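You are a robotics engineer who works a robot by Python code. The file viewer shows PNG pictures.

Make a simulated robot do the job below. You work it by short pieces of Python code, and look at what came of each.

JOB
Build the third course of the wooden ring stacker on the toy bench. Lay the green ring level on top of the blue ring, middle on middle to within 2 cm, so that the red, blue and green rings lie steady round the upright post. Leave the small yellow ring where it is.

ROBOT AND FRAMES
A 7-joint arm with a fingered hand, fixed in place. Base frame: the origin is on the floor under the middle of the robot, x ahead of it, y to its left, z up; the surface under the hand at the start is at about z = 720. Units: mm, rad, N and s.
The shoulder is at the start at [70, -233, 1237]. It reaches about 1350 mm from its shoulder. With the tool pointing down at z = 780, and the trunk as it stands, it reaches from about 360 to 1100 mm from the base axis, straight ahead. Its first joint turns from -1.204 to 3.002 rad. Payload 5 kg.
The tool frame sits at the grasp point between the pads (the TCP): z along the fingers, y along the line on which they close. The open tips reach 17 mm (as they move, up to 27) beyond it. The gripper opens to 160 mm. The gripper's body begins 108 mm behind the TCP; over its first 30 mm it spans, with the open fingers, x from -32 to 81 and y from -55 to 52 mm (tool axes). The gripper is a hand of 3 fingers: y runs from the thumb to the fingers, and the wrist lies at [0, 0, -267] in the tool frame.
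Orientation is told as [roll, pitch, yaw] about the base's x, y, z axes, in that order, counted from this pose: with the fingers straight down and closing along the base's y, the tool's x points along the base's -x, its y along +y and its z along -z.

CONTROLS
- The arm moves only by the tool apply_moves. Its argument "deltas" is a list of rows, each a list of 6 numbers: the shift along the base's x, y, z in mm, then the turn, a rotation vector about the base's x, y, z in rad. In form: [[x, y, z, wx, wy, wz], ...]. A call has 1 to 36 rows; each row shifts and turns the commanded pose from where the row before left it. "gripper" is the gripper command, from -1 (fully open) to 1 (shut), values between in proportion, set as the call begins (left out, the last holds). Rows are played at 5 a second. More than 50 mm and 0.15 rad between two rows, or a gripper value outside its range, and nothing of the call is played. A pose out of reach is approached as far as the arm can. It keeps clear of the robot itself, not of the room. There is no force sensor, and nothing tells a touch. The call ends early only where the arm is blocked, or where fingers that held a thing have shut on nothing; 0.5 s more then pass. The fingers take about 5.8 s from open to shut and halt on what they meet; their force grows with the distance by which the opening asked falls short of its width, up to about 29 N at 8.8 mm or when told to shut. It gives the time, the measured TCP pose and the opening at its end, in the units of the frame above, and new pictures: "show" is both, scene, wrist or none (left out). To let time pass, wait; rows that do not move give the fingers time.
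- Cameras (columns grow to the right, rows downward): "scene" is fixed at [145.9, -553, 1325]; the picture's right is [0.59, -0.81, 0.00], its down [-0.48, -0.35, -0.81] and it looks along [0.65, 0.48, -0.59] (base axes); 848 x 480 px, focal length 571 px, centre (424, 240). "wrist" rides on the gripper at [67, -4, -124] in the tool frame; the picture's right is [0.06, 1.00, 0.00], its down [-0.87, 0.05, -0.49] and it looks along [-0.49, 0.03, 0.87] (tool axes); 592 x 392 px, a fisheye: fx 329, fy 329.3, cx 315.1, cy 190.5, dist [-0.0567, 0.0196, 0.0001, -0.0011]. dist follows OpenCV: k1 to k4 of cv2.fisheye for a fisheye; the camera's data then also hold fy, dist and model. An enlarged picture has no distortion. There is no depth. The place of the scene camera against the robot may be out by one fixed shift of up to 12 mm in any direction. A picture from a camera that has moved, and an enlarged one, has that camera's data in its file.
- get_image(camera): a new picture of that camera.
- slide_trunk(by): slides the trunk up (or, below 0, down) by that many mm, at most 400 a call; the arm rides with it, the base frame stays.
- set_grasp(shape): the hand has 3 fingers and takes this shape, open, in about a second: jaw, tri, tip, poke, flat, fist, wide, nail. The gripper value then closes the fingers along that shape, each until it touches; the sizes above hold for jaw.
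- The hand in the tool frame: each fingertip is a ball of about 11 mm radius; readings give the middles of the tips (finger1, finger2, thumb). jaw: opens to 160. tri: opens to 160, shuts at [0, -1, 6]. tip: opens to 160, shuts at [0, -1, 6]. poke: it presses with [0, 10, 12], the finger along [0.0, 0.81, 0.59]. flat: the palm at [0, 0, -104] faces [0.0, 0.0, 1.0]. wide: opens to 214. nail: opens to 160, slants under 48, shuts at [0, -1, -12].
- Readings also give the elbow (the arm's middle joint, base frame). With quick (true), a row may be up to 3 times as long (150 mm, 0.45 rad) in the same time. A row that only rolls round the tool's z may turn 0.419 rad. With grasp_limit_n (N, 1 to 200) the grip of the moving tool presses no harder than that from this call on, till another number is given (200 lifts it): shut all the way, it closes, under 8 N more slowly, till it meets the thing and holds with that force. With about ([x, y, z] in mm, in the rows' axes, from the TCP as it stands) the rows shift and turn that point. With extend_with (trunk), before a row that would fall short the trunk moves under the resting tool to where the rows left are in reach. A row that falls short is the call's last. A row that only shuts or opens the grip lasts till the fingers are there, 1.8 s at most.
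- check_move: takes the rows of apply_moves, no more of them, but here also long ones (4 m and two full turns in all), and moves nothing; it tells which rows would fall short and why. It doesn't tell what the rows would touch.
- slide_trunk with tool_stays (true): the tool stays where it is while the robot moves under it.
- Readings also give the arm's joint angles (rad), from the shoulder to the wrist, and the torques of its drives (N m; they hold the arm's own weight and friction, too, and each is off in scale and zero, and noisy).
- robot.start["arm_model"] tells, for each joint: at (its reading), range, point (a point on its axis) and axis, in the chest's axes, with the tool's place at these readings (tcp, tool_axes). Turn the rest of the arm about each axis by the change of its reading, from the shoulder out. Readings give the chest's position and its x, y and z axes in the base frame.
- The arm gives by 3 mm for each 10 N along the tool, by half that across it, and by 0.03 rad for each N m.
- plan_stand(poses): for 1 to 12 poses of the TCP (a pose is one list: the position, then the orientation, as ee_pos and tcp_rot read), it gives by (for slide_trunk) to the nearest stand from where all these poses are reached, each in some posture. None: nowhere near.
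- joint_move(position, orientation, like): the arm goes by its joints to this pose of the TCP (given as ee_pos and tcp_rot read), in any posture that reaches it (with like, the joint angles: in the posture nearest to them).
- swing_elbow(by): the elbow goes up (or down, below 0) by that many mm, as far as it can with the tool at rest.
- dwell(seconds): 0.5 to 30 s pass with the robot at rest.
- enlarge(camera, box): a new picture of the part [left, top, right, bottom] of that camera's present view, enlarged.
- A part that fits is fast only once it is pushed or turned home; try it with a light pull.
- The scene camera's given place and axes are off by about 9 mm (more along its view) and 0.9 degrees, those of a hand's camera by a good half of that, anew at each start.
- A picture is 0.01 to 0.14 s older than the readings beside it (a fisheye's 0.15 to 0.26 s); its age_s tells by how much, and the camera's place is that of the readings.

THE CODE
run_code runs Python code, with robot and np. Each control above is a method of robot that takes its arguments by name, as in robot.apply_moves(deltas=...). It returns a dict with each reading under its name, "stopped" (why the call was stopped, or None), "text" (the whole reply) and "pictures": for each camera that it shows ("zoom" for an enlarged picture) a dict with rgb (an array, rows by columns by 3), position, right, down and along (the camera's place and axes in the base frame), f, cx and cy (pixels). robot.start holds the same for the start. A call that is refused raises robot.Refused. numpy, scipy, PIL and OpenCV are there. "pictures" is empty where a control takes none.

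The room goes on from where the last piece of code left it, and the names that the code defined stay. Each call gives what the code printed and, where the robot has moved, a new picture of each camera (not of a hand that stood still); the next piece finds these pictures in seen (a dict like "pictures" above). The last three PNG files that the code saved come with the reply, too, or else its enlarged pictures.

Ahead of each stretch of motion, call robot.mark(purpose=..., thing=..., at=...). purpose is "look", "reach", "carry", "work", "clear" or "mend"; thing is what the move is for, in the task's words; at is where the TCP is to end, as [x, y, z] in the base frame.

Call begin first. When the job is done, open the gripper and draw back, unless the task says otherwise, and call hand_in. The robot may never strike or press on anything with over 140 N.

Request:
begin()

```text
The code runs in /workdir/runs/start0.
clock: 0.0
ee_pos: [650.6, 264.4, 911.5]
tcp_rot: [0.0, 0.003, -0.001]
width: 159.9
shape: jaw
fingertips: [[15.0, 89.9, 6.6], [-15.2, 90.0, 7.4], [-0.7, -92.1, 4.5]]
joint angles: [1.719, -0.066, -1.669, 1.587, -1.463, 0.143, 1.653]
joint torques: [49.37, 3.76, 16.65, -1.88, -0.01, -0.07, 0.13]
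elbow: [620.8, -159.5, 1318.4]
trunk travel left (down, up): [-627.0, 313.0]
chest position: [6.2, -1.0, 1236.3]
chest axes: [[1.0, -0.0004, -0.0049], [0.0004, 1.0, 0.0006], [0.0049, -0.0006, 1.0]]
at 0 s; pictures: scene, wrist
```

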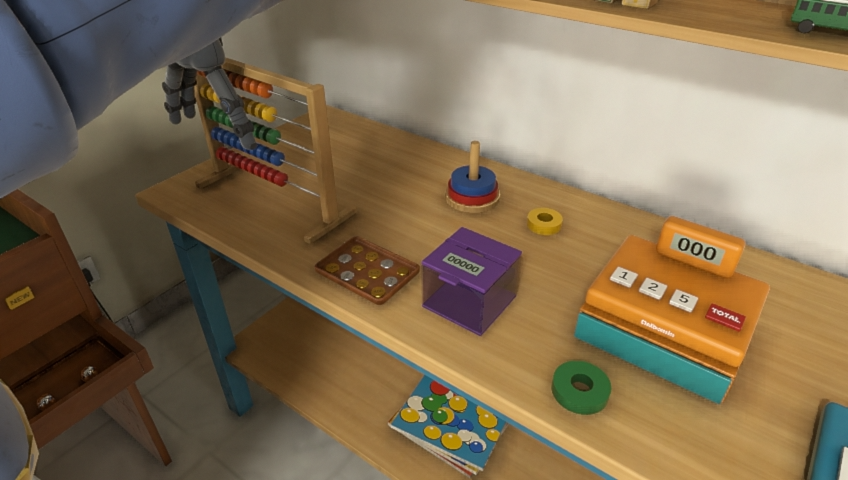

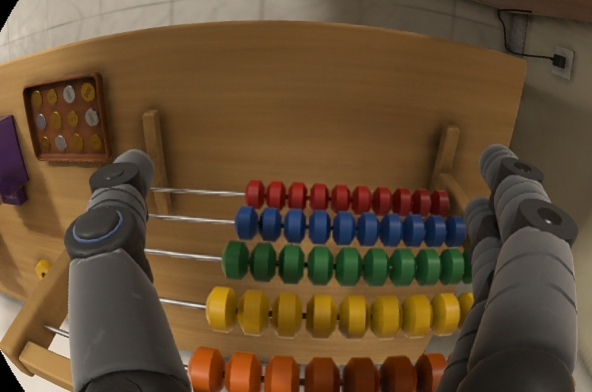

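```python
import numpy as np, json
from PIL import Image
s=robot.start
print(s.keys())
for k,v in s['pictures'].items():
    print(k,{a:b for a,b in v.items() if a!='rgb'})
print(s['arm_model'])
zg=robot.enlarge(camera='scene',box=[530,345,635,425])
zs=robot.enlarge(camera='scene',box=[420,130,540,220])
print({a:b for a,b in zg['pictures']['zoom'].items() if a!='rgb'})
print({a:b for a,b in zs['pictures']['zoom'].items() if a!='rgb'})
Image.fromarray(zg['pictures']['zoom']['rgb']).save('zg.png')
Image.fromarray(zs['pictures']['zoom']['rgb']).save('zs.png')
print(zg['pictures']['zoom']['rgb'].shape)
```

```text
dict_keys(['stopped', 'text', 'clock', 'ee_pos', 'tcp_rot', 'width', 'shape', 'fingertips', 'joint angles', 'joint torques', 'elbow', 'trunk travel left (down, up)', 'chest position', 'chest axes', 'pictures', 'arm_model'])
scene {'position': array([ 145.9, -553. , 1325. ]), 'right': array([ 0.5907, -0.8069,  0.    ]), 'down': array([-0.4762, -0.3486, -0.8073]), 'along': array([ 0.6514,  0.4768, -0.5902]), 'f': 570.8, 'cx': 424.0, 'cy': 240.0, 'age_s': 0.117}
wrist {'position': array([ 583.8,  263.2, 1036.8]), 'right': array([-0.0619,  0.9981,  0.0013]), 'down': array([0.8694, 0.0533, 0.4911]), 'along': array([ 0.4901,  0.0316, -0.8711]), 'f': 329.0, 'cx': 315.1, 'cy': 190.5, 'fy': 329.3, 'dist': array([-0.0567,  0.0196,  0.0001, -0.0011]), 'model': 'fisheye', 'age_s': 0.238}
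{'at': [1.71932, -0.06632, -1.66784, 1.58633, -1.46189, 0.14242, 1.65352], 'range': [[-1.15192, 2.96706], [-0.40143, 2.56563], [-2.56563, 2.56563], [0.03491, 2.51327], [-1.46608, 1.46608], [-2.00713, 2.00713], [-3.00197, 3.00197]], 'point': [[63.9, -144.5, 1.0], [63.9, -232.4, 1.0], [230.1, -221.3, 26.7], [615.8, -157.8, 82.6], [625.2, 266.1, 42.1], [639.3, 267.1, -51.1], [639.8, 267.1, -106.1]], 'axis': [[0.0, -1.0, 0.0006], [0.1527, -0.0006, -0.9883], [0.9861, 0.0663, 0.1524], [-0.1584, 0.0973, 0.9826], [0.9852, 0.0817, 0.1507], [-0.0824, 0.9966, -0.0013], [0.0089, -0.0006, -1.0]], 'slides': [False, False, False, False, False, False, False], 'tcp': [641.7, 266.9, -317.8], 'tool_axes': [[-1.0, 0.0003, -0.0089], [0.0003, 1.0, -0.0006], [0.0089, -0.0006, -1.0]]}
{'position': array([ 145.9, -553. , 1325. ]), 'right': array([ 0.5907, -0.8069,  0.    ]), 'down': array([-0.4762, -0.3486, -0.8073]), 'along': array([ 0.6514,  0.4768, -0.5902]), 'f': 3424.9, 'cx': -527.0, 'cy': -630.0, 'age_s': 0.117}
{'position': array([ 145.9, -553. , 1325. ]), 'right': array([ 0.5907, -0.8069,  0.    ]), 'down': array([-0.4762, -0.3486, -0.8073]), 'along': array([ 0.6514,  0.4768, -0.5902]), 'f': 3044.4, 'cx': 125.3, 'cy': 586.7, 'age_s': 0.117}
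(480, 848, 3)
at 0 s; pictures: zg.png, zs.png
```

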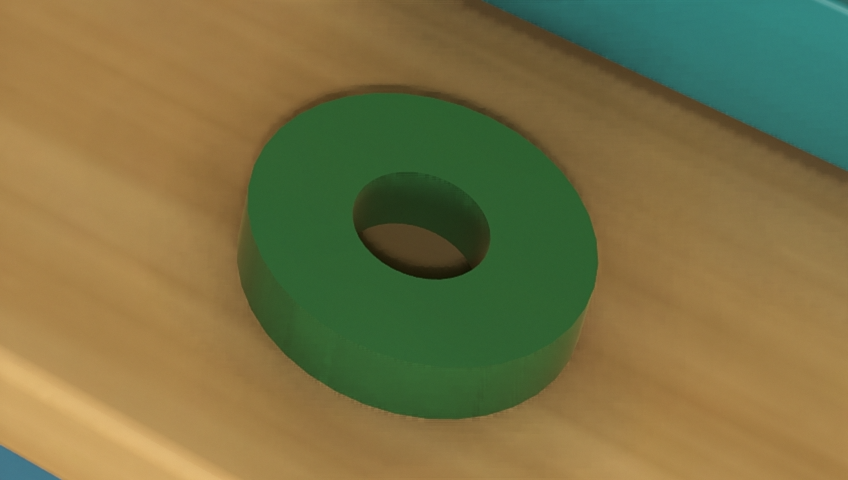

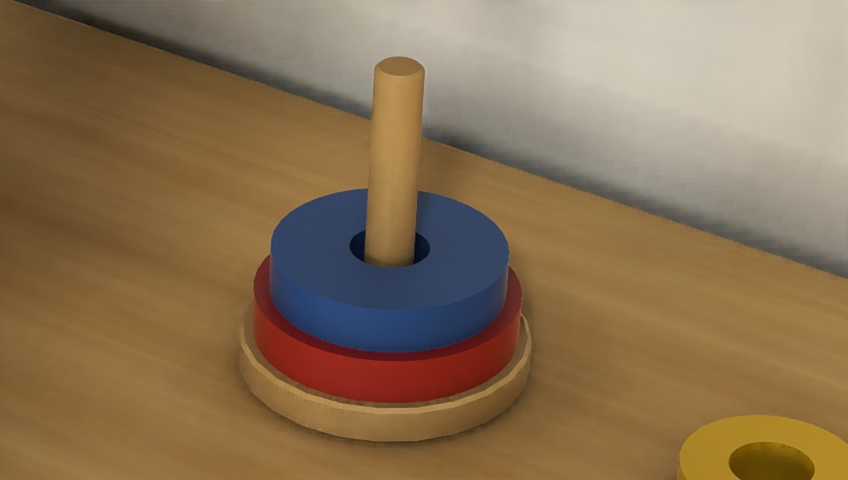

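```python
import cv2
from scipy.optimize import least_squares
def ray(c,u,v):
    if c.get('model')=='fisheye':
        K=np.array([[c['f'],0,c['cx']],[0,c['fy'],c['cy']],[0,0,1.]])
        x,y=cv2.fisheye.undistortPoints(np.array([[[u,v]]],float),K,np.array(c['dist'],float))[0,0]
    else:
        x=(u-c['cx'])/c['f'];y=(v-c['cy'])/c['f']
    d=np.array(c['right'])*x+np.array(c['down'])*y+np.array(c['along'])
    return d/np.linalg.norm(d)
def hit(c,u,v,z):
    d=ray(c,u,v);p=np.array(c['position'])
    return p+d*(z-p[2])/d[2]
def proj(c,P):
    P=np.atleast_2d(P)-np.array(c['position'])
    X=np.stack([P@np.array(c['right']),P@np.array(c['down']),P@np.array(c['along'])],1)
    if c.get('model')=='fisheye':
        r=np.hypot(X[:,0],X[:,1]);th=np.arctan2(r,X[:,2]);k=c['dist']
        td=th*(1+k[0]*th**2+k[1]*th**4+k[2]*th**6+k[3]*th**8)
        return np.stack([c['cx']+c['f']*td*X[:,0]/r,c['cy']+c['fy']*td*X[:,1]/r],1)
    return np.stack([c['cx']+c['f']*X[:,0]/X[:,2],c['cy']+c['f']*X[:,1]/X[:,2]],1)
G=zg['pictures']['zoom'];S=zs['pictures']['zoom'];SC=s['pictures']['scene'];W0=s['pictures']['wrist']
def fitc(c,pts,z):
    P=np.array([hit(c,u,v,z) for u,v in pts])[:,:2]
    r=least_squares(lambda q:np.linalg.norm(P-q[:2],axis=1)-q[2],[*P.mean(0),30])
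    return r.x.round(1),r.fun.round(1)
gtop=[(248,195),(265,140),(320,102),(385,93),(470,108),(550,160),(598,260),(575,325),(520,360),(450,367),(370,346),(290,290)]
gbot=[(238,255),(262,325),(320,382),(390,412),(450,419),(520,405),(570,365)]
ghole=[(353,212),(375,180),(410,172),(460,187),(490,235),(470,270),(435,279),(380,259)]
for z in (736,738,740,742,744): print(z,fitc(G,gtop,z),fitc(G,ghole,z))
print(fitc(G,gbot,720))
sbot=[(240,360),(260,402),(310,430),(385,441),(460,429),(510,400),(530,360)]
print('base',fitc(S,sbot,720))
btop=[(271,245),(290,213),(340,192),(440,194),(490,218),(509,250),(490,282),(440,304),(390,309),(330,300),(285,274)]
for z in (765,770,775,780): print(z,fitc(S,btop,z))
for z in (820,830,840,850,860): print(z,hit(S,399.5,66,z), np.linalg.norm(hit(S,374,66,z)-hit(S,425,66,z)))
```

```text
736 (array([ 664.2, -429.2,   37.4]), array([-0.2,  0.5,  0.4, -0.1,  0.1, -0.5, -0.4,  0.2,  0.6,  0.4, -0.3,
       -0.7])) (array([ 664. , -429.3,   14.6]), array([ 0. , -0.2, -0. ,  0.3, -0.2, -0.1,  0.2, -0. ]))
738 (array([ 662.4, -429.6,   37.3]), array([-0.2,  0.5,  0.4, -0.1,  0.1, -0.5, -0.4,  0.2,  0.6,  0.4, -0.3,
       -0.7])) (array([ 662.2, -429.7,   14.6]), array([ 0. , -0.2, -0. ,  0.3, -0.2, -0.1,  0.2, -0. ]))
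740 (array([ 660.6, -430. ,   37.2]), array([-0.2,  0.5,  0.4, -0.1,  0.1, -0.5, -0.4,  0.2,  0.6,  0.4, -0.3,
       -0.7])) (array([ 660.5, -430.1,   14.5]), array([ 0. , -0.2, -0. ,  0.3, -0.2, -0.1,  0.2, -0. ]))
742 (array([ 658.9, -430.5,   37.1]), array([-0.2,  0.5,  0.4, -0.1,  0.1, -0.5, -0.4,  0.2,  0.6,  0.4, -0.3,
       -0.7])) (array([ 658.7, -430.5,   14.5]), array([ 0. , -0.2, -0. ,  0.3, -0.2, -0.1,  0.2, -0. ]))
744 (array([ 657.1, -430.9,   36.9]), array([-0.2,  0.5,  0.4, -0.1,  0.1, -0.5, -0.4,  0.2,  0.6,  0.4, -0.3,
       -0.7])) (array([ 657. , -430.9,   14.4]), array([ 0. , -0.2, -0. ,  0.3, -0.2, -0.1,  0.2, -0. ]))
(array([ 662.5, -429.9,   37.2]), array([-0. , -0.1,  0.2,  0. , -0.2, -0.1,  0.1]))
base (array([986.1, -57. ,  54.2]), array([-1.2,  0.4,  1.3,  0.4, -1.2, -1.3,  1.5]))
765 (array([992.6, -53.7,  44.1]), array([-0.6, -0.7, -0. ,  1.1,  0.3, -0.4, -1.1, -0.3,  0.6,  1.1, -0. ]))
770 (array([985.1, -58.2,  43.8]), array([-0.6, -0.7, -0. ,  1.1,  0.2, -0.4, -1.1, -0.3,  0.6,  1.1, -0. ]))
775 (array([977.5, -62.6,  43.4]), array([-0.6, -0.7, -0. ,  1.1,  0.2, -0.4, -1.1, -0.3,  0.6,  1.1, -0. ]))
780 (array([969.9, -67.1,  43. ]), array([-0.6, -0.7, -0. ,  1.1,  0.2, -0.4, -1.1, -0.3,  0.6,  1.1, -0. ]))
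820 [1023.87990266  -35.01578202  820.        ] 18.711393907584085
830 [1006.49416201  -45.27289525  830.        ] 18.34087125594879
840 [989.10842137 -55.53000847 840.        ] 17.97034860431352
850 [971.72268072 -65.7871217  850.        ] 17.59982595267818
860 [954.33694007 -76.04423493 860.        ] 17.229303301042822
at 0 s; pictures: none, as the robot has not moved
```

```python
z1=robot.enlarge(camera='scene',box=[420,0,848,240])['pictures']['zoom']
z2=robot.enlarge(camera='scene',box=[690,0,848,90])['pictures']['zoom']
z3=robot.enlarge(camera='scene',box=[100,0,500,260])['pictures']['zoom']
for n,z in (('z1',z1),('z2',z2),('z3',z3)): Image.fromarray(z['rgb']).save(n+'.png')
```

```text
at 0 s; pictures: z1.png, z2.png, z3.png
```

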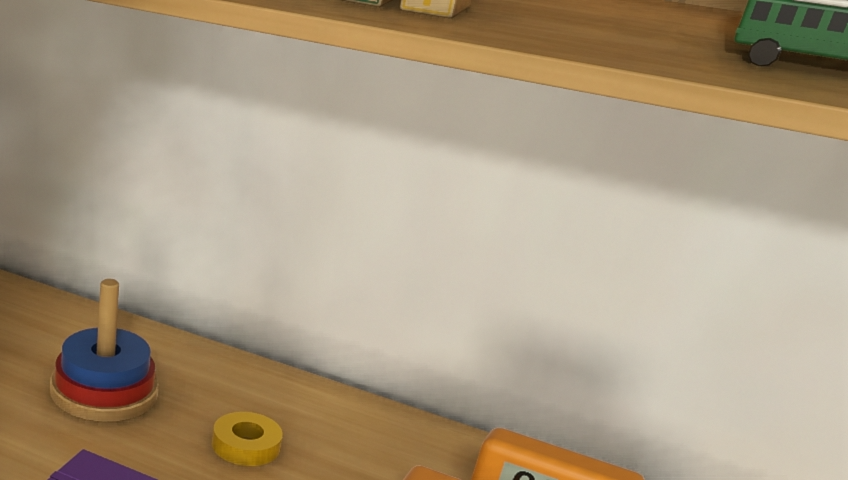

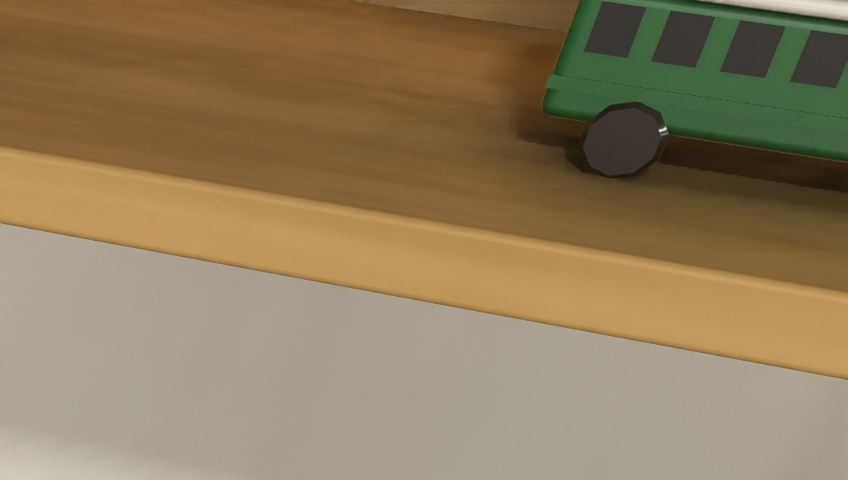

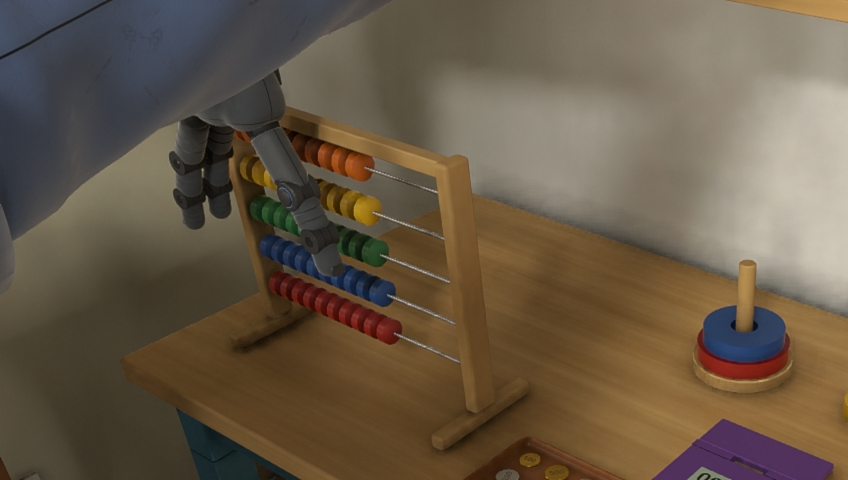

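```python
np.set_printoptions(precision=3,suppress=True,linewidth=160)
def hitx(c,u,v,x):
    d=ray(c,u,v);p=np.array(c['position'])
    return p+d*(x-p[0])/d[0]
print('bench back',hit(z1,0,269,720),hit(z1,240,346,720),hit(z1,480,428,720),hit(z3,480,196,720))
print('bench front',hit(SC,138,197,720),hit(SC,400,328,720),hit(SC,680,478,720))
for x in (900,950,1000,1050,1100,1150):
    print(x,'shelf low edge',hitx(z1,90,0,x),hitx(z1,847,140,x),'top edge',hitx(z2,847,293,x),'back',hitx(z2,360,2,x),hitx(z2,565,31,x))
print('abacus foot',hit(z3,440,449,720),hit(z3,529,394,720),hit(z3,480,412,735),hit(z3,235,350,720))
p=hit(z3,480,412,735)
print('abacus top',hitx(z3,452,163,p[0]))
print('purple',hit(SC,481,335,720),hit(SC,423,305,720),hit(SC,516,294,720))
p=hit(SC,481,335,720);print(hitx(SC,485,292,p[0]))
print('register',hit(SC,575,340,720),hit(SC,722,404,720))
p=hit(SC,575,340,720);print(hitx(SC,587,295,p[0]+10))
print('tips',proj(SC,np.array([[650.6+.7,264.4-92.1,911.5-4.5],[650.6-15,264.4+90,905],[650.6+15,264.4+90,904]])),proj(z3,np.array([[650.6+.7,264.4-92.1,911.5-4.5],[650.6-15,264.4+90,905],[650.6+15,264.4+90,904]])))
print('tips',proj(W0,np.array([[650.6+.7,264.4-92.1,911.5-4.5],[650.6-15,264.4+90,905],[650.6+15,264.4+90,904]])))
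z4=robot.enlarge(camera='scene',box=[570,0,711,80])['pictures']['zoom']
z5=robot.enlarge(camera='scene',box=[520,200,848,440])['pictures']['zoom']
for n,z in (('z4',z4),('z5',z5)): Image.fromarray(z['rgb']).save(n+'.png')
```

```text
bench back [1149.064  193.115  720.   ] [1151.244 -126.229  720.   ] [1144.239 -384.836  720.   ] [1151.179  489.687  720.   ]
bench front [593.096 483.965 720.   ] [ 614.17  -166.138  720.   ] [ 614.443 -572.871  720.   ]
900 shelf low edge [ 900.     -76.854 1113.569] [ 900.    -564.296 1110.134] top edge [ 900.    -558.613 1125.939] back [ 900.    -456.395 1166.464] [ 900.    -494.491 1166.291]
950 shelf low edge [ 950.     -45.284 1099.55 ] [ 950.    -565.045 1095.888] top edge [ 950.    -558.985 1112.741] back [ 950.    -449.989 1155.952] [ 950.    -490.612 1155.768]
1000 shelf low edge [1000.     -13.713 1085.532] [1000.    -565.794 1081.641] top edge [1000.    -559.357 1099.542] back [1000.    -443.584 1145.441] [1000.    -486.732 1145.245]
1050 shelf low edge [1050.      17.857 1071.513] [1050.    -566.543 1067.395] top edge [1050.    -559.73  1086.344] back [1050.    -437.179 1134.929] [1050.    -482.853 1134.722]
1100 shelf low edge [1100.      49.428 1057.494] [1100.    -567.292 1053.148] top edge [1100.    -560.102 1073.145] back [1100.    -430.773 1124.418] [1100.    -478.973 1124.199]
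1150 shelf low edge [1150.      80.998 1043.475] [1150.    -568.041 1038.902] top edge [1150.    -560.474 1059.946] back [1150.    -424.368 1113.906] [1150.    -475.094 1113.676]
abacus foot [684.445  95.893 720.   ] [807.341  90.679 720.   ] [738.151  92.319 735.   ] [681.341 411.947 720.   ]
abacus top [738.151  90.813 990.653]
purple [ 672.887 -270.603  720.   ] [ 674.63  -164.068  720.   ] [ 782.652 -268.217  720.   ]
[ 672.887 -271.259  803.823]
register [ 744.785 -385.74   720.   ] [ 751.503 -585.835  720.   ]
[ 754.785 -385.648  799.646]
tips [[246.455 143.358]
 [171.063 119.818]
 [185.977 114.646]] [[325.12  264.682]
 [185.933 221.223]
 [213.467 211.674]]
tips [[125.906 170.771]
 [492.614 160.435]
 [475.886 210.684]]
at 0 s; pictures: z4.png, z5.png
```

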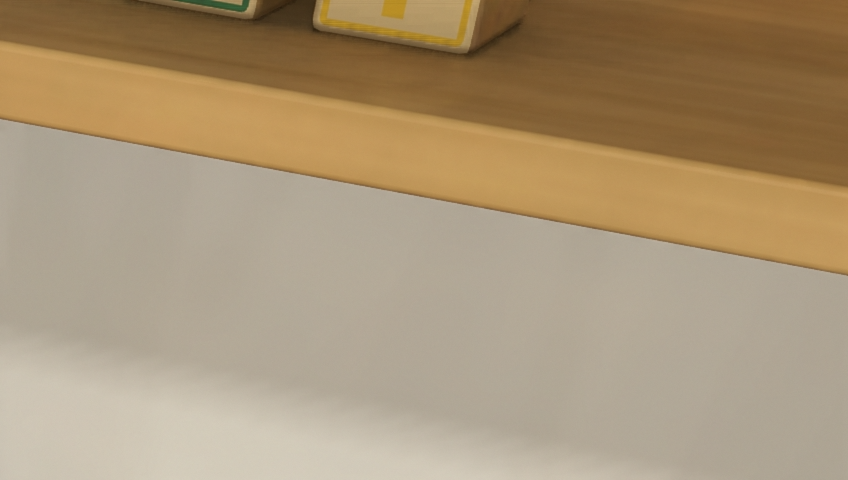

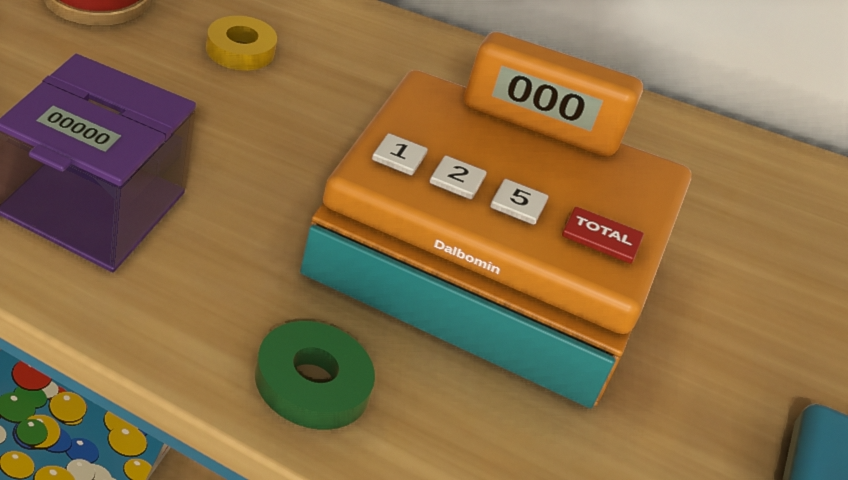

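```python
from scipy.spatial.transform import Rotation as Rot
R0=np.diag([-1.,1,-1])
def Rof(rpy): return Rot.from_euler('xyz',rpy).as_matrix()@R0
def rpyof(R): return Rot.from_matrix(R@R0.T).as_euler('xyz')
def graspR(theta,yaw=0,u=(15,95.2,1.0)):
    u=np.array(u,float);u/=np.linalg.norm(u)
    z=np.array([0,0,1.])-u*u[2];z/=np.linalg.norm(z);x=np.cross(u,z)
    P=np.stack([x,u,z],1)
    return Rot.from_euler('z',yaw).as_matrix()@Rot.from_euler('y',-theta).as_matrix()@R0@P.T
th=np.radians(40)
mid_t=np.array([7.5,-0.5,15.5])
p0=np.array(s['ee_pos']);Rs=Rof(s['tcp_rot'])
for yaw in (0,-0.3,0.3):
    Rg=graspR(th,yaw);Rp=graspR(th,0)
    pg=np.array([662,-430,732.5])-Rg@mid_t
    pre=pg+np.array([-45,0,100])
    pa=np.array([986,-57,870])-Rp@mid_t
    pp=np.array([986,-57,782])-Rp@mid_t
    rows=[[*(pre-p0),*Rot.from_matrix(Rg@Rs.T).as_rotvec()],[*(pg-pre),0,0,0],[0,0,150,0,0,0],[*(pa-pg-[0,0,150]),*Rot.from_matrix(Rp@Rg.T).as_rotvec()],[*(pp-pa),0,0,0]]
    print(yaw,rpyof(Rg),pg,pa)
    r=robot.check_move(deltas=np.array(rows).tolist());print(r['text'])
print(r)
wa=robot.enlarge(camera='wrist',box=[10,60,190,180])['pictures']['zoom']
wb=robot.enlarge(camera='wrist',box=[400,40,580,240])['pictures']['zoom']
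sa=robot.enlarge(camera='scene',box=[290,195,450,310])['pictures']['zoom']
for n,z in (('wa',wa),('wb',wb),('sa',sa)): Image.fromarray(z['rgb']).save(n+'.png');print({a:b for a,b in z.items() if a!='rgb'},z['rgb'].shape)
```

```text
0 [ 0.14  -0.686 -0.203] [ 657.777 -430.834  749.18 ] [981.777 -57.834 886.68 ]
every row is in reach
fingertips at the last pose, as now bent (base frame): [[984.0, 35.0, 795.0], [1007.0, 31.0, 814.0], [974.0, -147.0, 786.0]]
-0.3 [ 0.14  -0.686 -0.503] [ 657.719 -429.549  749.18 ] [981.777 -57.834 886.68 ]
every row is in reach
fingertips at the last pose, as now bent (base frame): [[984.0, 35.0, 795.0], [1007.0, 31.0, 814.0], [974.0, -147.0, 786.0]]
0.3 [ 0.14  -0.686  0.097] [ 658.212 -432.045  749.18 ] [981.777 -57.834 886.68 ]
every row is in reach
fingertips at the last pose, as now bent (base frame): [[984.0, 35.0, 795.0], [1007.0, 31.0, 814.0], [974.0, -147.0, 786.0]]
{'stopped': None, 'text': 'every row is in reach\nfingertips at the last pose, as now bent (base frame): [[984.0, 35.0, 795.0], [1007.0, 31.0, 814.0], [974.0, -147.0, 786.0]]', 'every row is in reach': '', 'fingertips at the last pose, as now bent (base frame)': [[984.0, 35.0, 795.0], [1007.0, 31.0, 814.0], [974.0, -147.0, 786.0]], 'pictures': {}}
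{'position': array([ 583.8,  263.2, 1036.8]), 'right': array([-0.062,  0.998,  0.001]), 'down': array([0.869, 0.053, 0.491]), 'along': array([ 0.49 ,  0.032, -0.871]), 'f': 492.4, 'cx': 790.4, 'cy': 473.1, 'age_s': 0.238} (592, 592, 3)
{'position': array([ 583.8,  263.2, 1036.8]), 'right': array([-0.062,  0.998,  0.001]), 'down': array([0.869, 0.053, 0.491]), 'along': array([ 0.49 ,  0.032, -0.871]), 'f': 605.9, 'cx': -162.1, 'cy': 447.1, 'age_s': 0.238} (592, 592, 3)
{'position': array([ 145.9, -553. , 1325. ]), 'right': array([ 0.591, -0.807,  0.   ]), 'down': array([-0.476, -0.349, -0.807]), 'along': array([ 0.651,  0.477, -0.59 ]), 'f': 2382.5, 'cx': 649.4, 'cy': 187.8, 'age_s': 0.117} (480, 848, 3)
at 0 s; pictures: scene, wrist, wa.png, wb.png, sa.png
```

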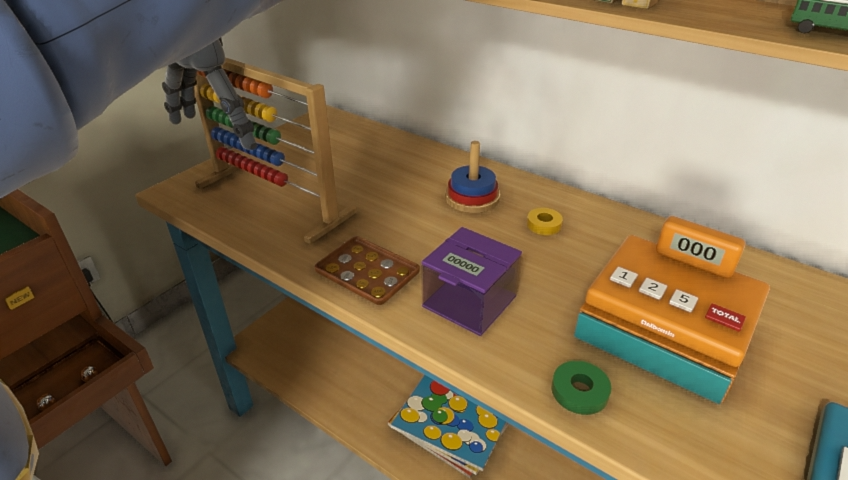

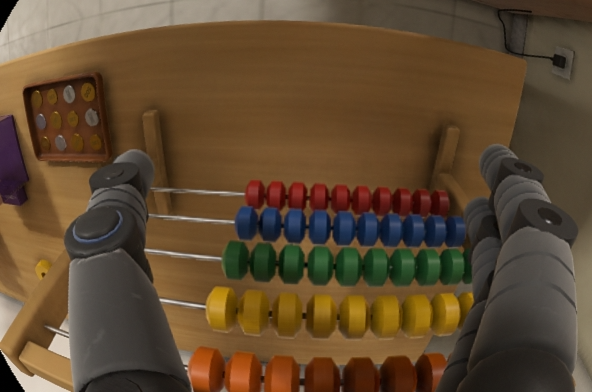

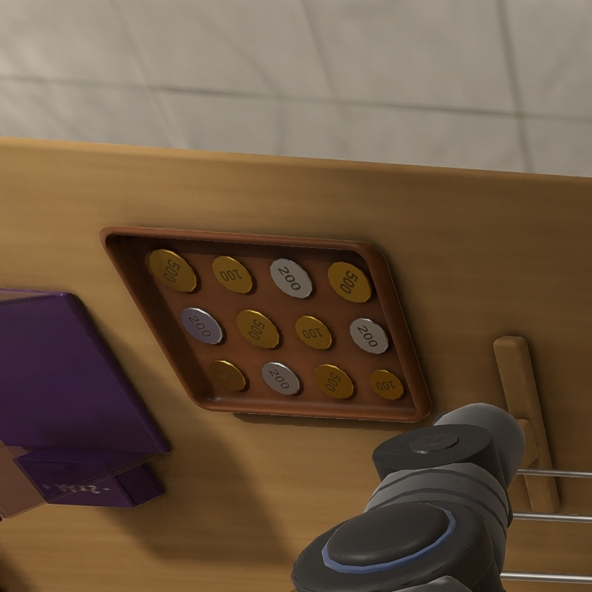

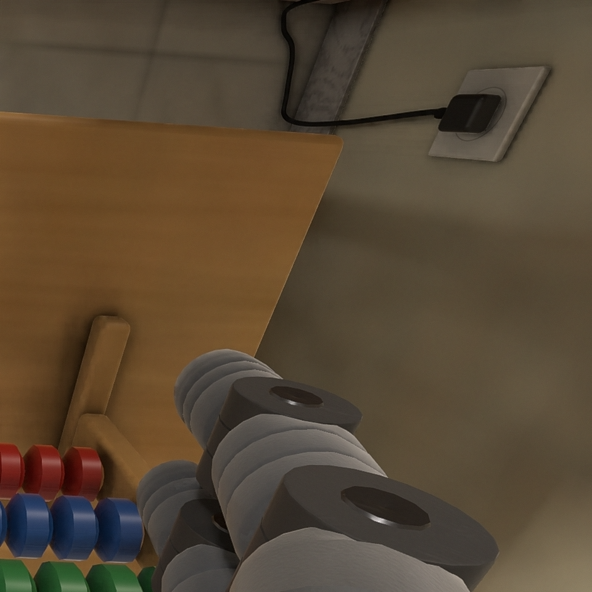

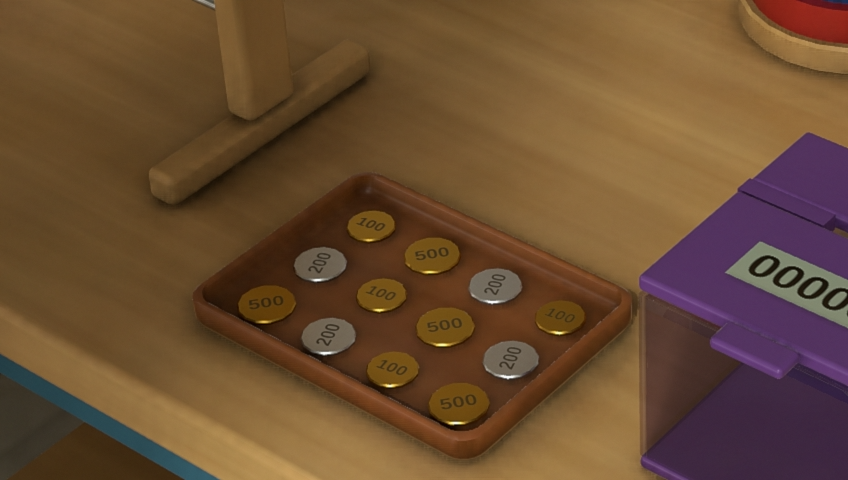

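```python
def tri(obs):
    A=np.zeros((3,3));b=np.zeros(3);L=[]
    for c,u,v in obs:
        d=ray(c,u,v);M=np.eye(3)-np.outer(d,d);A+=M;b+=M@c['position'];L.append((M,c['position']))
    P=np.linalg.solve(A,b)
    return P,[round(float(np.linalg.norm(M@(P-p))),1) for M,p in L]
coins_s=[(267,302),(329,335),(393,368),(459,402),(320.5,263),(382,293.5),(445.5,326),(511,358.5),(371,225),(432,254),(495.5,285),(560,316)]
coins_w=[(350,281),(291,277),(232,274),(173,270),(369,336),(313,332),(258,328),(201,325),(386,384),(334,381),(280,378),(228,375)]
for a,b in zip(coins_s,coins_w): print(tri([(sa,*a),(wa,*b)]))
sb=robot.enlarge(camera='scene',box=[140,75,282,155])['pictures']['zoom']
wc=robot.enlarge(camera='wrist',box=[0,220,100,320])['pictures']['zoom']
wd=robot.enlarge(camera='wrist',box=[200,150,400,350])['pictures']['zoom']
def tipsW(r): return np.array(r['ee_pos'])+np.array(r['fingertips'])@Rof(r['tcp_rot']).T
def sphere_outline(c,P,rad,n=60):
    d=P-c['position'];D=np.linalg.norm(d);d/=D
    a=np.cross(d,[0.3,0.5,0.8]);a/=np.linalg.norm(a);b=np.cross(d,a)
    t=np.linspace(0,2*np.pi,n)[:,None]
    return proj(c,P-d*rad**2/D+rad*np.sqrt(1-(rad/D)**2)*(a*np.cos(t)+b*np.sin(t)))
def draw(c,curves,name,col=(255,0,255)):
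    im=c['rgb'].copy()
    for q in curves:
        for p in q:
            if np.all(np.abs(p)<5000): cv2.circle(im,(int(round(p[0])),int(round(p[1]))),1,col,-1)
    Image.fromarray(im).save(name)
draw(sb,[sphere_outline(sb,P,11) for P in tipsW(s)],'sb.png')
Image.fromarray(wc['rgb']).save('wc.png')
Image.fromarray(wd['rgb']).save('wd.png')
```

```text
(array([647.086,   5.453, 728.981]), [3.9, 3.9])
(array([646.745, -28.28 , 728.888]), [3.6, 3.6])
(array([646.813, -61.67 , 729.051]), [3.3, 3.3])
(array([646.607, -94.839, 729.133]), [3.2, 3.2])
(array([678.918,   5.321, 728.843]), [3.3, 3.3])
(array([678.466, -28.23 , 729.114]), [3.4, 3.4])
(array([678.163, -61.531, 728.716]), [3.4, 3.4])
(array([677.999, -94.95 , 729.161]), [3.0, 3.0])
(array([710.006,   5.427, 729.024]), [3.3, 3.3])
(array([709.994, -27.714, 728.992]), [3.3, 3.3])
(array([709.725, -61.533, 729.158]), [3.0, 3.0])
(array([709.721, -94.333, 729.009]), [2.9, 2.9])
at 0 s; pictures: sb.png, wc.png, wd.png
```

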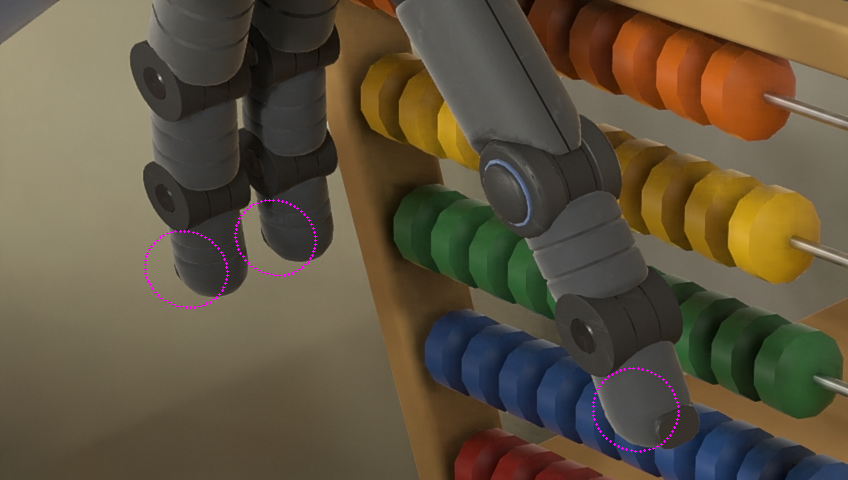

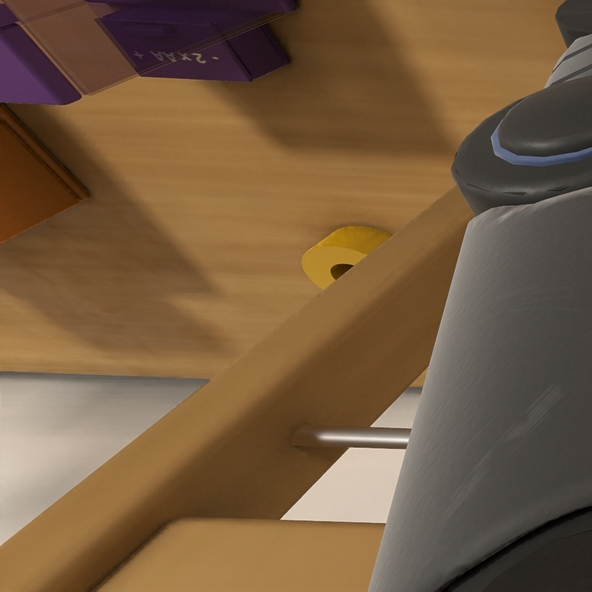

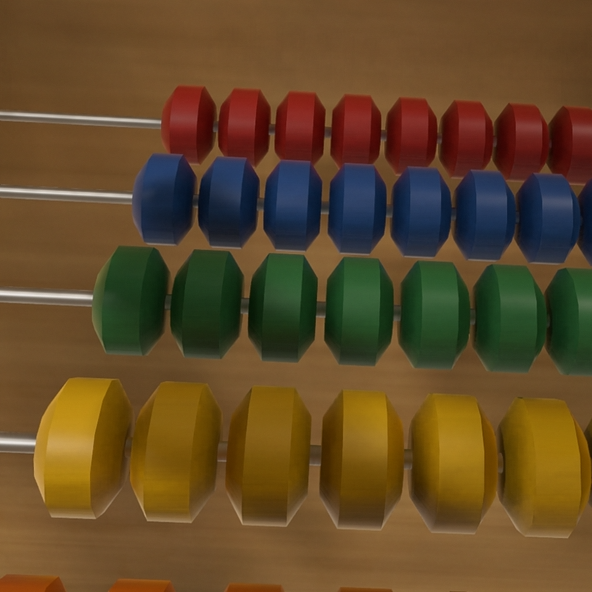

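```python
cmd={'p':np.array(s['ee_pos'],float),'R':Rof(s['tcp_rot'])}
def prof(n,ramp=0.25):
    t=(np.arange(n)+.5)/n
    v=np.minimum(1,np.minimum(t,1-t)/ramp);v=np.sin(v*np.pi/2)
    return v/v.sum()
def rows_to(p,R,n,ramp=0.25):
    w=prof(n,ramp)[:,None]
    return w*np.r_[p-cmd['p'],Rot.from_matrix(R@cmd['R'].T).as_rotvec()]
log=[]
def play(rows,**k):
    rows=np.array(rows,float)
    r=robot.apply_moves(deltas=rows.tolist(),**k)
    for q in rows:
        cmd['p']=cmd['p']+q[:3];cmd['R']=Rot.from_rotvec(q[3:]).as_matrix()@cmd['R']
    log.append(r);print(r['text']);print('cmd',cmd['p'],rpyof(cmd['R']));print('tipsW',tipsW(r))
    return r
Rg=graspR(th,0)
pg=np.array([662,-428,732.5])-Rg@mid_t
pre=pg+np.array([-45,10,90])
rows=rows_to(pre,Rg,19)
print(np.linalg.norm(rows[:,:3],axis=1).max(),robot.check_move(deltas=rows.tolist())['text'])
robot.mark(purpose='reach',thing='green ring',at=pg.round(1).tolist())
r1=play(rows,gripper=-0.35)
```

```text
44.17284895351102 every row is in reach
fingertips at the last pose, as now bent (base frame): [[615.0, -326.0, 836.0], [638.0, -331.0, 855.0], [605.0, -508.0, 827.0]]
clock: 5.1
ee_pos: [611.5, -417.3, 839.2]
tcp_rot: [0.146, -0.691, -0.206]
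width: 108.2
shape: jaw
fingertips: [[15.2, 64.5, 6.5], [-15.2, 63.5, 7.4], [0.4, -65.9, 4.8]]
joint angles: [1.768, 1.464, -2.121, 2.423, -0.74, -0.75, 0.78]
joint torques: [18.75, -7.32, 13.6, 5.23, 1.74, -0.84, 0.12]
elbow: [165.2, -788.6, 1237.2]
joints allow a turn about the tool's z of: [2.094, -3.665]
trunk travel left (down, up): [-627.0, 313.0]
chest position: [3.2, -7.2, 1236.5]
chest axes: [[1.0, 0.0, -0.0023], [0.0001, 1.0, 0.0056], [0.0023, -0.0056, 1.0]]
cmd [ 612.777 -418.834  839.18 ] [ 0.14  -0.686 -0.203]
tipsW [[ 611.439 -351.129  831.788]
 [ 634.841 -356.896  850.364]
 [ 606.948 -482.243  827.897]]
at 5 s; pictures: scene, wrist
```

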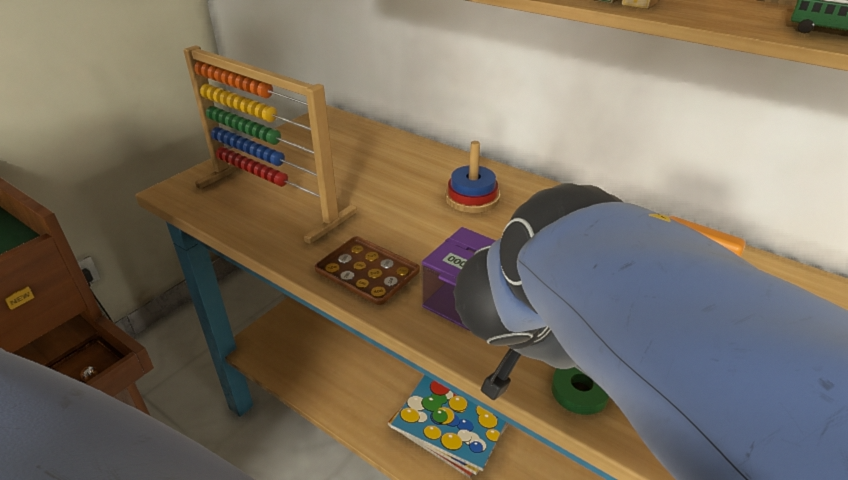

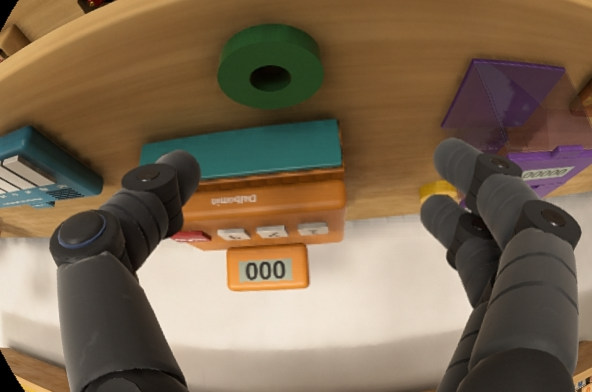

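```python
W1=seen['wrist'];S1=seen['scene']
def Z(cam,box,name=None):
    z=robot.enlarge(camera=cam,box=box)['pictures']['zoom']
    if name: Image.fromarray(z['rgb']).save(name+'.png')
    return z
w1g=Z('wrist',[205,0,337,132],'w1g')
w1r=Z('wrist',[170,110,360,300],'w1r')
w1p=Z('wrist',[400,50,590,240],'w1p')
for z in (W1,w1g,w1r,w1p): print({a:b for a,b in z.items() if a!='rgb'})
for r,W in ((s,W0),(r1,W1)):
    R=Rof(r['tcp_rot']);print(R.T@(W['position']-r['ee_pos']),R.T@W['right'],R.T@W['down'],R.T@W['along'])
```

```text
{'position': array([ 479. , -411.8,  892.7]), 'right': array([0.065, 0.995, 0.072]), 'down': array([ 0.345, -0.09 ,  0.934]), 'along': array([ 0.936, -0.035, -0.349]), 'f': 329.0, 'cx': 315.1, 'cy': 190.5, 'fy': 329.3, 'dist': array([-0.057,  0.02 ,  0.   , -0.001]), 'model': 'fisheye', 'age_s': 0.233}
{'position': array([ 479. , -411.8,  892.7]), 'right': array([0.065, 0.995, 0.072]), 'down': array([ 0.345, -0.09 ,  0.934]), 'along': array([ 0.936, -0.035, -0.349]), 'f': 1127.7, 'cx': 482.5, 'cy': 794.9, 'age_s': 0.233}
{'position': array([ 479. , -411.8,  892.7]), 'right': array([0.065, 0.995, 0.072]), 'down': array([ 0.345, -0.09 ,  0.934]), 'along': array([ 0.936, -0.035, -0.349]), 'f': 910.1, 'cx': 458.9, 'cy': 247.4, 'age_s': 0.233}
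{'position': array([ 479. , -411.8,  892.7]), 'right': array([0.065, 0.995, 0.072]), 'down': array([ 0.345, -0.09 ,  0.934]), 'along': array([ 0.936, -0.035, -0.349]), 'f': 567.0, 'cx': -151.6, 'cy': 425.2, 'age_s': 0.233}
[  67.174   -1.267 -125.099] [ 0.063  0.998 -0.001] [-0.868  0.054 -0.494] [-0.493  0.032  0.87 ]
[  66.718   -3.36  -126.437] [0.063 0.998 0.   ] [-0.87   0.055 -0.49 ] [-0.49   0.03   0.871]
at 5 s; pictures: w1g.png, w1r.png, w1p.png
```

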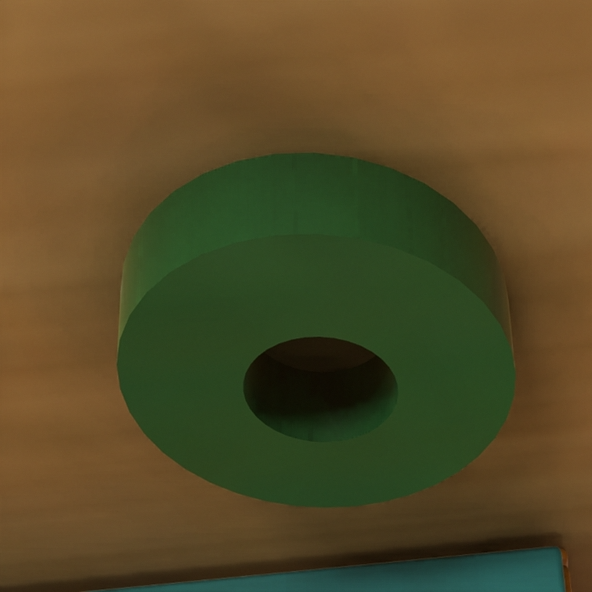

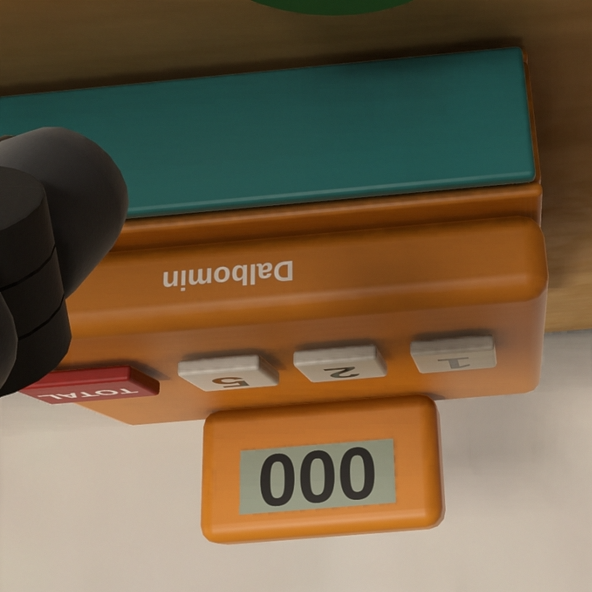

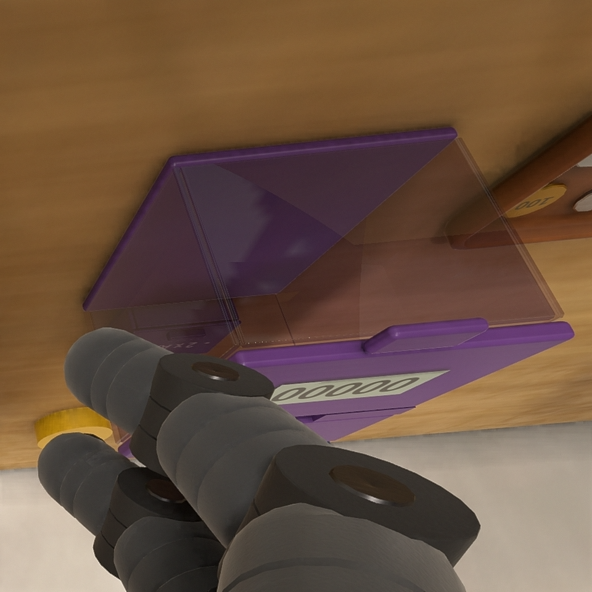

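```python
w1t=Z('wrist',[120,125,220,225]);w1f=Z('wrist',[400,125,520,245])
draw(w1t,[sphere_outline(w1t,P,11) for P in tipsW(r1)],'w1t.png')
draw(w1f,[sphere_outline(w1f,P,11) for P in tipsW(r1)],'w1f.png')
w1s=Z('wrist',[492,292,592,392],'w1s')
```

```text
at 5 s; pictures: w1t.png, w1f.png, w1s.png
```

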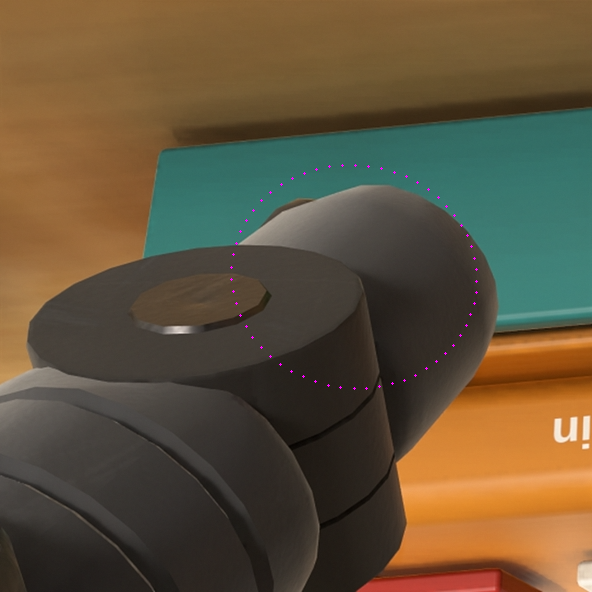

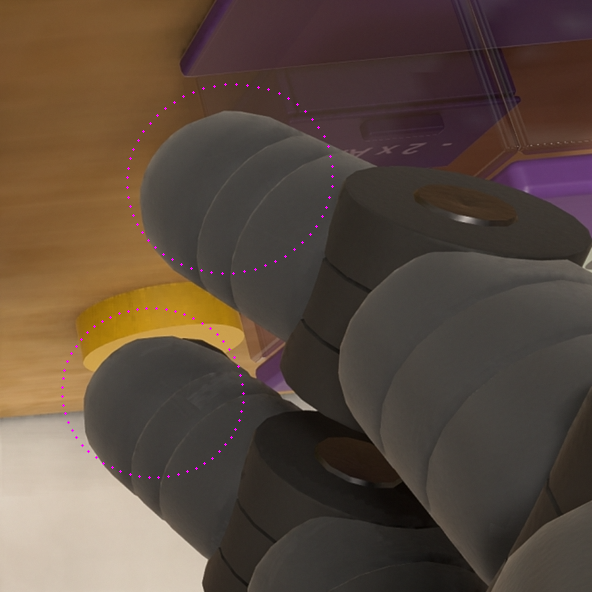

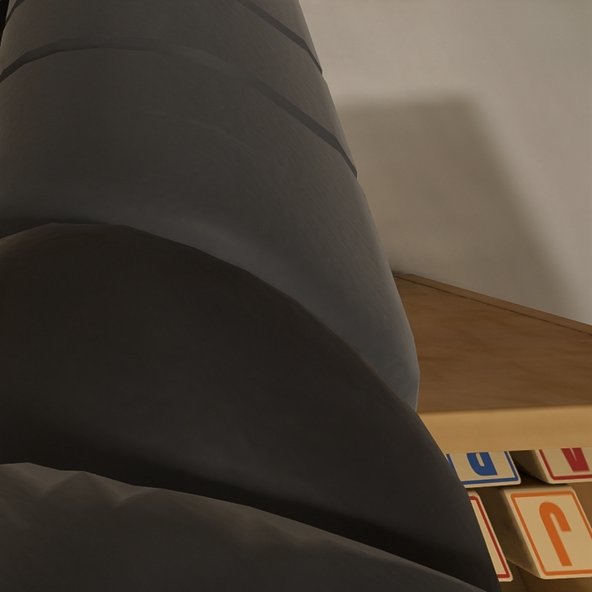

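```python
# views: 'S' scene, ints = wrist at reading index
RD={0:s,1:r1}; WP={0:W0,1:W1}
mount_t=np.array([67.,-3.5,-124.8])
pts={}
for i,(a,b) in enumerate(zip(coins_s,coins_w)):
    if i in (0,3,8,11,5): pts['coin%d'%i]=[('S',sa,*a,1.0),(0,wa,*b,1.0)]
pts['dTL']=[('S',z5,501,66,1.5),(1,w1r,396,502,1.5)]
pts['dTR']=[('S',z5,603,99,1.5),(1,w1r,239.5,515,1.5)]
pts['dBL']=[('S',z5,492,96,1.5),(1,w1r,393.5,438,1.5)]
pts['dBR']=[('S',z5,592,131,1.5),(1,w1r,240.5,450,1.5)]
pts['pFR']=[('S',z5,114,269,2.5),(1,w1p,171,156,2.5),]
pts['pFL']=[('S',sa,642,467,4),(1,w1p,455,127,2.5),(0,wa,73,291,2.5)]
pts['pBR']=[('S',z5,186,192,2.5),(1,w1p,83,305,2.5),]
tipobs=[(1,w1t,2,[(380,185),(420,192),(455,215),(483,255),(497,300),(490,345)]),
        (1,w1f,0,[(232,111),(200,117),(170,137),(148,168),(141,200),(147,235),(165,265)]),
        (1,w1f,1,[(165,337),(135,341),(105,360),(88,385),(84,410),(90,440),(105,463)]),
        (0,wb,0,[(222,349),(198,356),(180,373),(174,393),(180,414)]),
        (0,wb,1,[(180,460),(156,466),(141,481),(137,497)]),
        (0,wa,2,[(480,403),(500,409),(516,422),(526,442),(523,462)]),
        ('S',sb,0,[(178,275),(192,290),(213,296),(235,291),(247,270)]),
        ('S',sb,1,[(264,238),(278,254),(299,261),(321,255),(333,233)]),
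        ('S',sb,2,[(613,425),(630,442),(652,449),(675,445)])]
w1_top=[(117,360),(130,315),(170,273),(235,244),(312,234),(390,248),(455,283),(500,330),(515,378),(500,428),(455,474),(395,499),(325,507),(245,494),(180,462),(135,415)]
w1_bot=[(128,252),(160,205),(220,168),(302,152),(385,166),(450,202),(490,245)]
w1_hole=[(243,386),(262,353),(318,336),(375,354),(398,392),(378,426),(323,442),(265,423)]
# circles: (view, pic, centre key, z fn, radius key, points)
circ=[('S',G,'g','gt','gR',gtop),('S',G,'g','zt','gR',gbot),('S',G,'g','gt','gr',ghole),
      (1,w1g,'g','gt','gR',w1_top),(1,w1g,'g','zt','gR',w1_bot),(1,w1g,'g','gt','gr',w1_hole),
      ('S',S,'b','bt','bR',btop),('S',S,'p','zt','sR',sbot[1:-1]),('S',S,'p','pt','pR',[(377,66),(399,56.5),(422,66),(400,75.5)])]
shelf=[('S',z1,90,0),('S',z1,847,140),('S',z2,0,222),('S',z2,847,379),(1,w1s,420,413),(1,w1s,590,407)]
def cams(x):
    out={}
    out['S']=(Rot.from_rotvec(x['Sr']).as_matrix(),SC['position']+x['St'],None)
    for i,r in RD.items():
        R=Rof(r['tcp_rot']);dR=Rot.from_rotvec(x['r%d'%i]).as_matrix()
        p=np.array(r['ee_pos'])+x['t%d'%i]
        out[i]=(dR@R@Rot.from_rotvec(x['Wr']).as_matrix()@R.T,p+dR@R@(mount_t+x['Wt']),(p,dR@R))
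    return out
def fix(c,C):
    d=dict(c);d['position']=C[1]
    for k in ('right','down','along'): d[k]=C[0]@np.array(c[k])
    return d
def rays(c,uv):
    uv=np.atleast_2d(np.array(uv,float))
    if c.get('model')=='fisheye': return np.array([ray(c,*q) for q in uv])
    d=np.outer((uv[:,0]-c['cx'])/c['f'],c['right'])+np.outer((uv[:,1]-c['cy'])/c['f'],c['down'])+c['along']
    return d/np.linalg.norm(d,axis=1)[:,None]
extra=[]
def solve(init={}):
    x0={'Sr':np.zeros(3),'St':np.zeros(3),'Wr':np.zeros(3),'Wt':np.zeros(3),'g':np.array([662.,-430]),'p':np.array([986.,-57]),'b':np.array([986.,-57]),'sh':np.array([945.,1100,0])}
    for k,v in dict(gt=738,zt=720,gR=37,gr=14.5,bt=770,bR=44,sR=54,pt=842,pR=8,tr=10.5).items(): x0[k]=np.array([float(v)])
    for i in RD: x0['r%d'%i]=np.zeros(3);x0['t%d'%i]=np.zeros(3)
    for k,o in pts.items(): x0[k]=tri([(c,u,v) for _,c,u,v,_ in o])[0]
    x0.update(init)
    keys=list(x0);idx=np.cumsum([0]+[len(x0[k]) for k in keys])
    un=lambda v:{k:v[idx[i]:idx[i+1]] for i,k in enumerate(keys)}
    def res(v,parts=False):
        x=un(v);C=cams(x);E={}
        E['prior']=np.r_[x['Sr']/.01,x['St']/8,x['Wr']/.006,x['Wt']/3.5,(x['zt']-720)/5,(x['b']-x['p'])/2,x['sh'][2]/.02]
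        for i,r in RD.items():
            pc=C[i][2][0]+C[i][2][1]@mount_t-WP[i]['position']
            E['pose%d'%i]=np.r_[x['r%d'%i]/.003,x['t%d'%i]/1.0,pc/1.0]
        for k,o in pts.items(): E[k]=np.concatenate([(proj(fix(c,C[w]),x[k])[0]-[u,v])/sg for w,c,u,v,sg in o])
        for n,(w,c,j,uv,*ii) in enumerate(tipobs):
            i=(ii[0] if ii else 0) if w=='S' else w;p,R=C[i][2];P=p+R@np.array(RD[i]['fingertips'][j]);cc=fix(c,C[w])
            E['tip%d'%n]=(np.linalg.norm(np.cross(rays(cc,uv),P-cc['position']),axis=1)-x['tr']-(1 if j==2 else 0))/1.0
        for n,(w,c,ck,zk,rk,uv) in enumerate(circ):
            cc=fix(c,C[w]);d=rays(cc,uv);P=cc['position']+d*((x[zk]-cc['position'][2])/d[:,2])[:,None]
            E['circ%d'%n]=(np.linalg.norm(P[:,:2]-x[ck],axis=1)-x[rk])/(.7 if w=='S' else .5)
        e=[]
        for w,c,u,v in shelf:
            cc=fix(c,C[w]);d=ray(cc,u,v);nn=np.cross(d,[x['sh'][2],1,0]);nn/=np.linalg.norm(nn)
            e.append(nn@(np.array([x['sh'][0],-57,x['sh'][1]])-cc['position'])/1.0)
        E['shelf']=np.array(e)
        for n,f in enumerate(extra): E['extra%d'%n]=f(x,C)
        return E if parts else np.concatenate(list(E.values()))
    r=least_squares(res,np.concatenate([x0[k] for k in keys]),x_scale='jac')
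    sd=un(np.sqrt(np.diag(np.linalg.pinv(r.jac.T@r.jac))));x=un(r.x)
    for k in keys:
        if k not in pts: print(k,x[k],'+-',sd[k])
    print({k:round(float(np.sqrt(np.mean(e**2))),2) for k,e in res(r.x,True).items()})
    return x
X=solve()
```

```text
Sr [-0.008  0.013  0.001] +- [0.003 0.004 0.003]
St [-11.817 -15.364  22.636] +- [3.337 2.523 3.605]
Wr [ 0.009 -0.002 -0.001] +- [0.003 0.004 0.003]
Wt [ 1.996 -0.64   0.059] +- [0.681 0.679 1.071]
g [ 655.558 -445.892] +- [1.904 0.958]
p [976.238 -69.151] +- [3.905 1.873]
b [976.676 -69.936] +- [4.311 2.063]
sh [ 955.291 1101.912   -0.002] +- [4.571 1.682 0.01 ]
gt [738.353] +- [1.79]
zt [720.057] +- [1.941]
gR [37.889] +- [0.302]
gr [14.919] +- [0.181]
bt [770.634] +- [2.322]
bR [43.804] +- [0.376]
sR [53.765] +- [1.219]
pt [844.548] +- [1.682]
pR [7.637] +- [0.354]
tr [10.503] +- [0.361]
r0 [ 0.002 -0.001 -0.002] +- [0.002 0.003 0.002]
t0 [-0.025  0.854 -0.199] +- [0.7   0.727 0.69 ]
r1 [-0.001 -0.     0.001] +- [0.003 0.003 0.003]
t1 [-0.336  0.514  0.935] +- [0.686 0.715 0.692]
{'prior': 1.09, 'pose0': 0.68, 'pose1': 0.48, 'coin0': 0.4, 'coin3': 0.01, 'coin5': 0.02, 'coin8': 0.09, 'coin11': 0.15, 'dTL': 0.07, 'dTR': 0.28, 'dBL': 0.01, 'dBR': 0.03, 'pFR': 0.51, 'pFL': 0.1, 'pBR': 0.23, 'tip0': 0.22, 'tip1': 0.74, 'tip2': 0.47, 'tip3': 0.14, 'tip4': 0.68, 'tip5': 0.51, 'tip6': 0.21, 'tip7': 0.68, 'tip8': 1.13, 'circ0': 0.63, 'circ1': 0.33, 'circ2': 0.27, 'circ3': 0.45, 'circ4': 0.26, 'circ5': 0.21, 'circ6': 0.71, 'circ7': 0.9, 'circ8': 0.88, 'shelf': 0.17}
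at 5 s; pictures: none, as the robot has not moved
```

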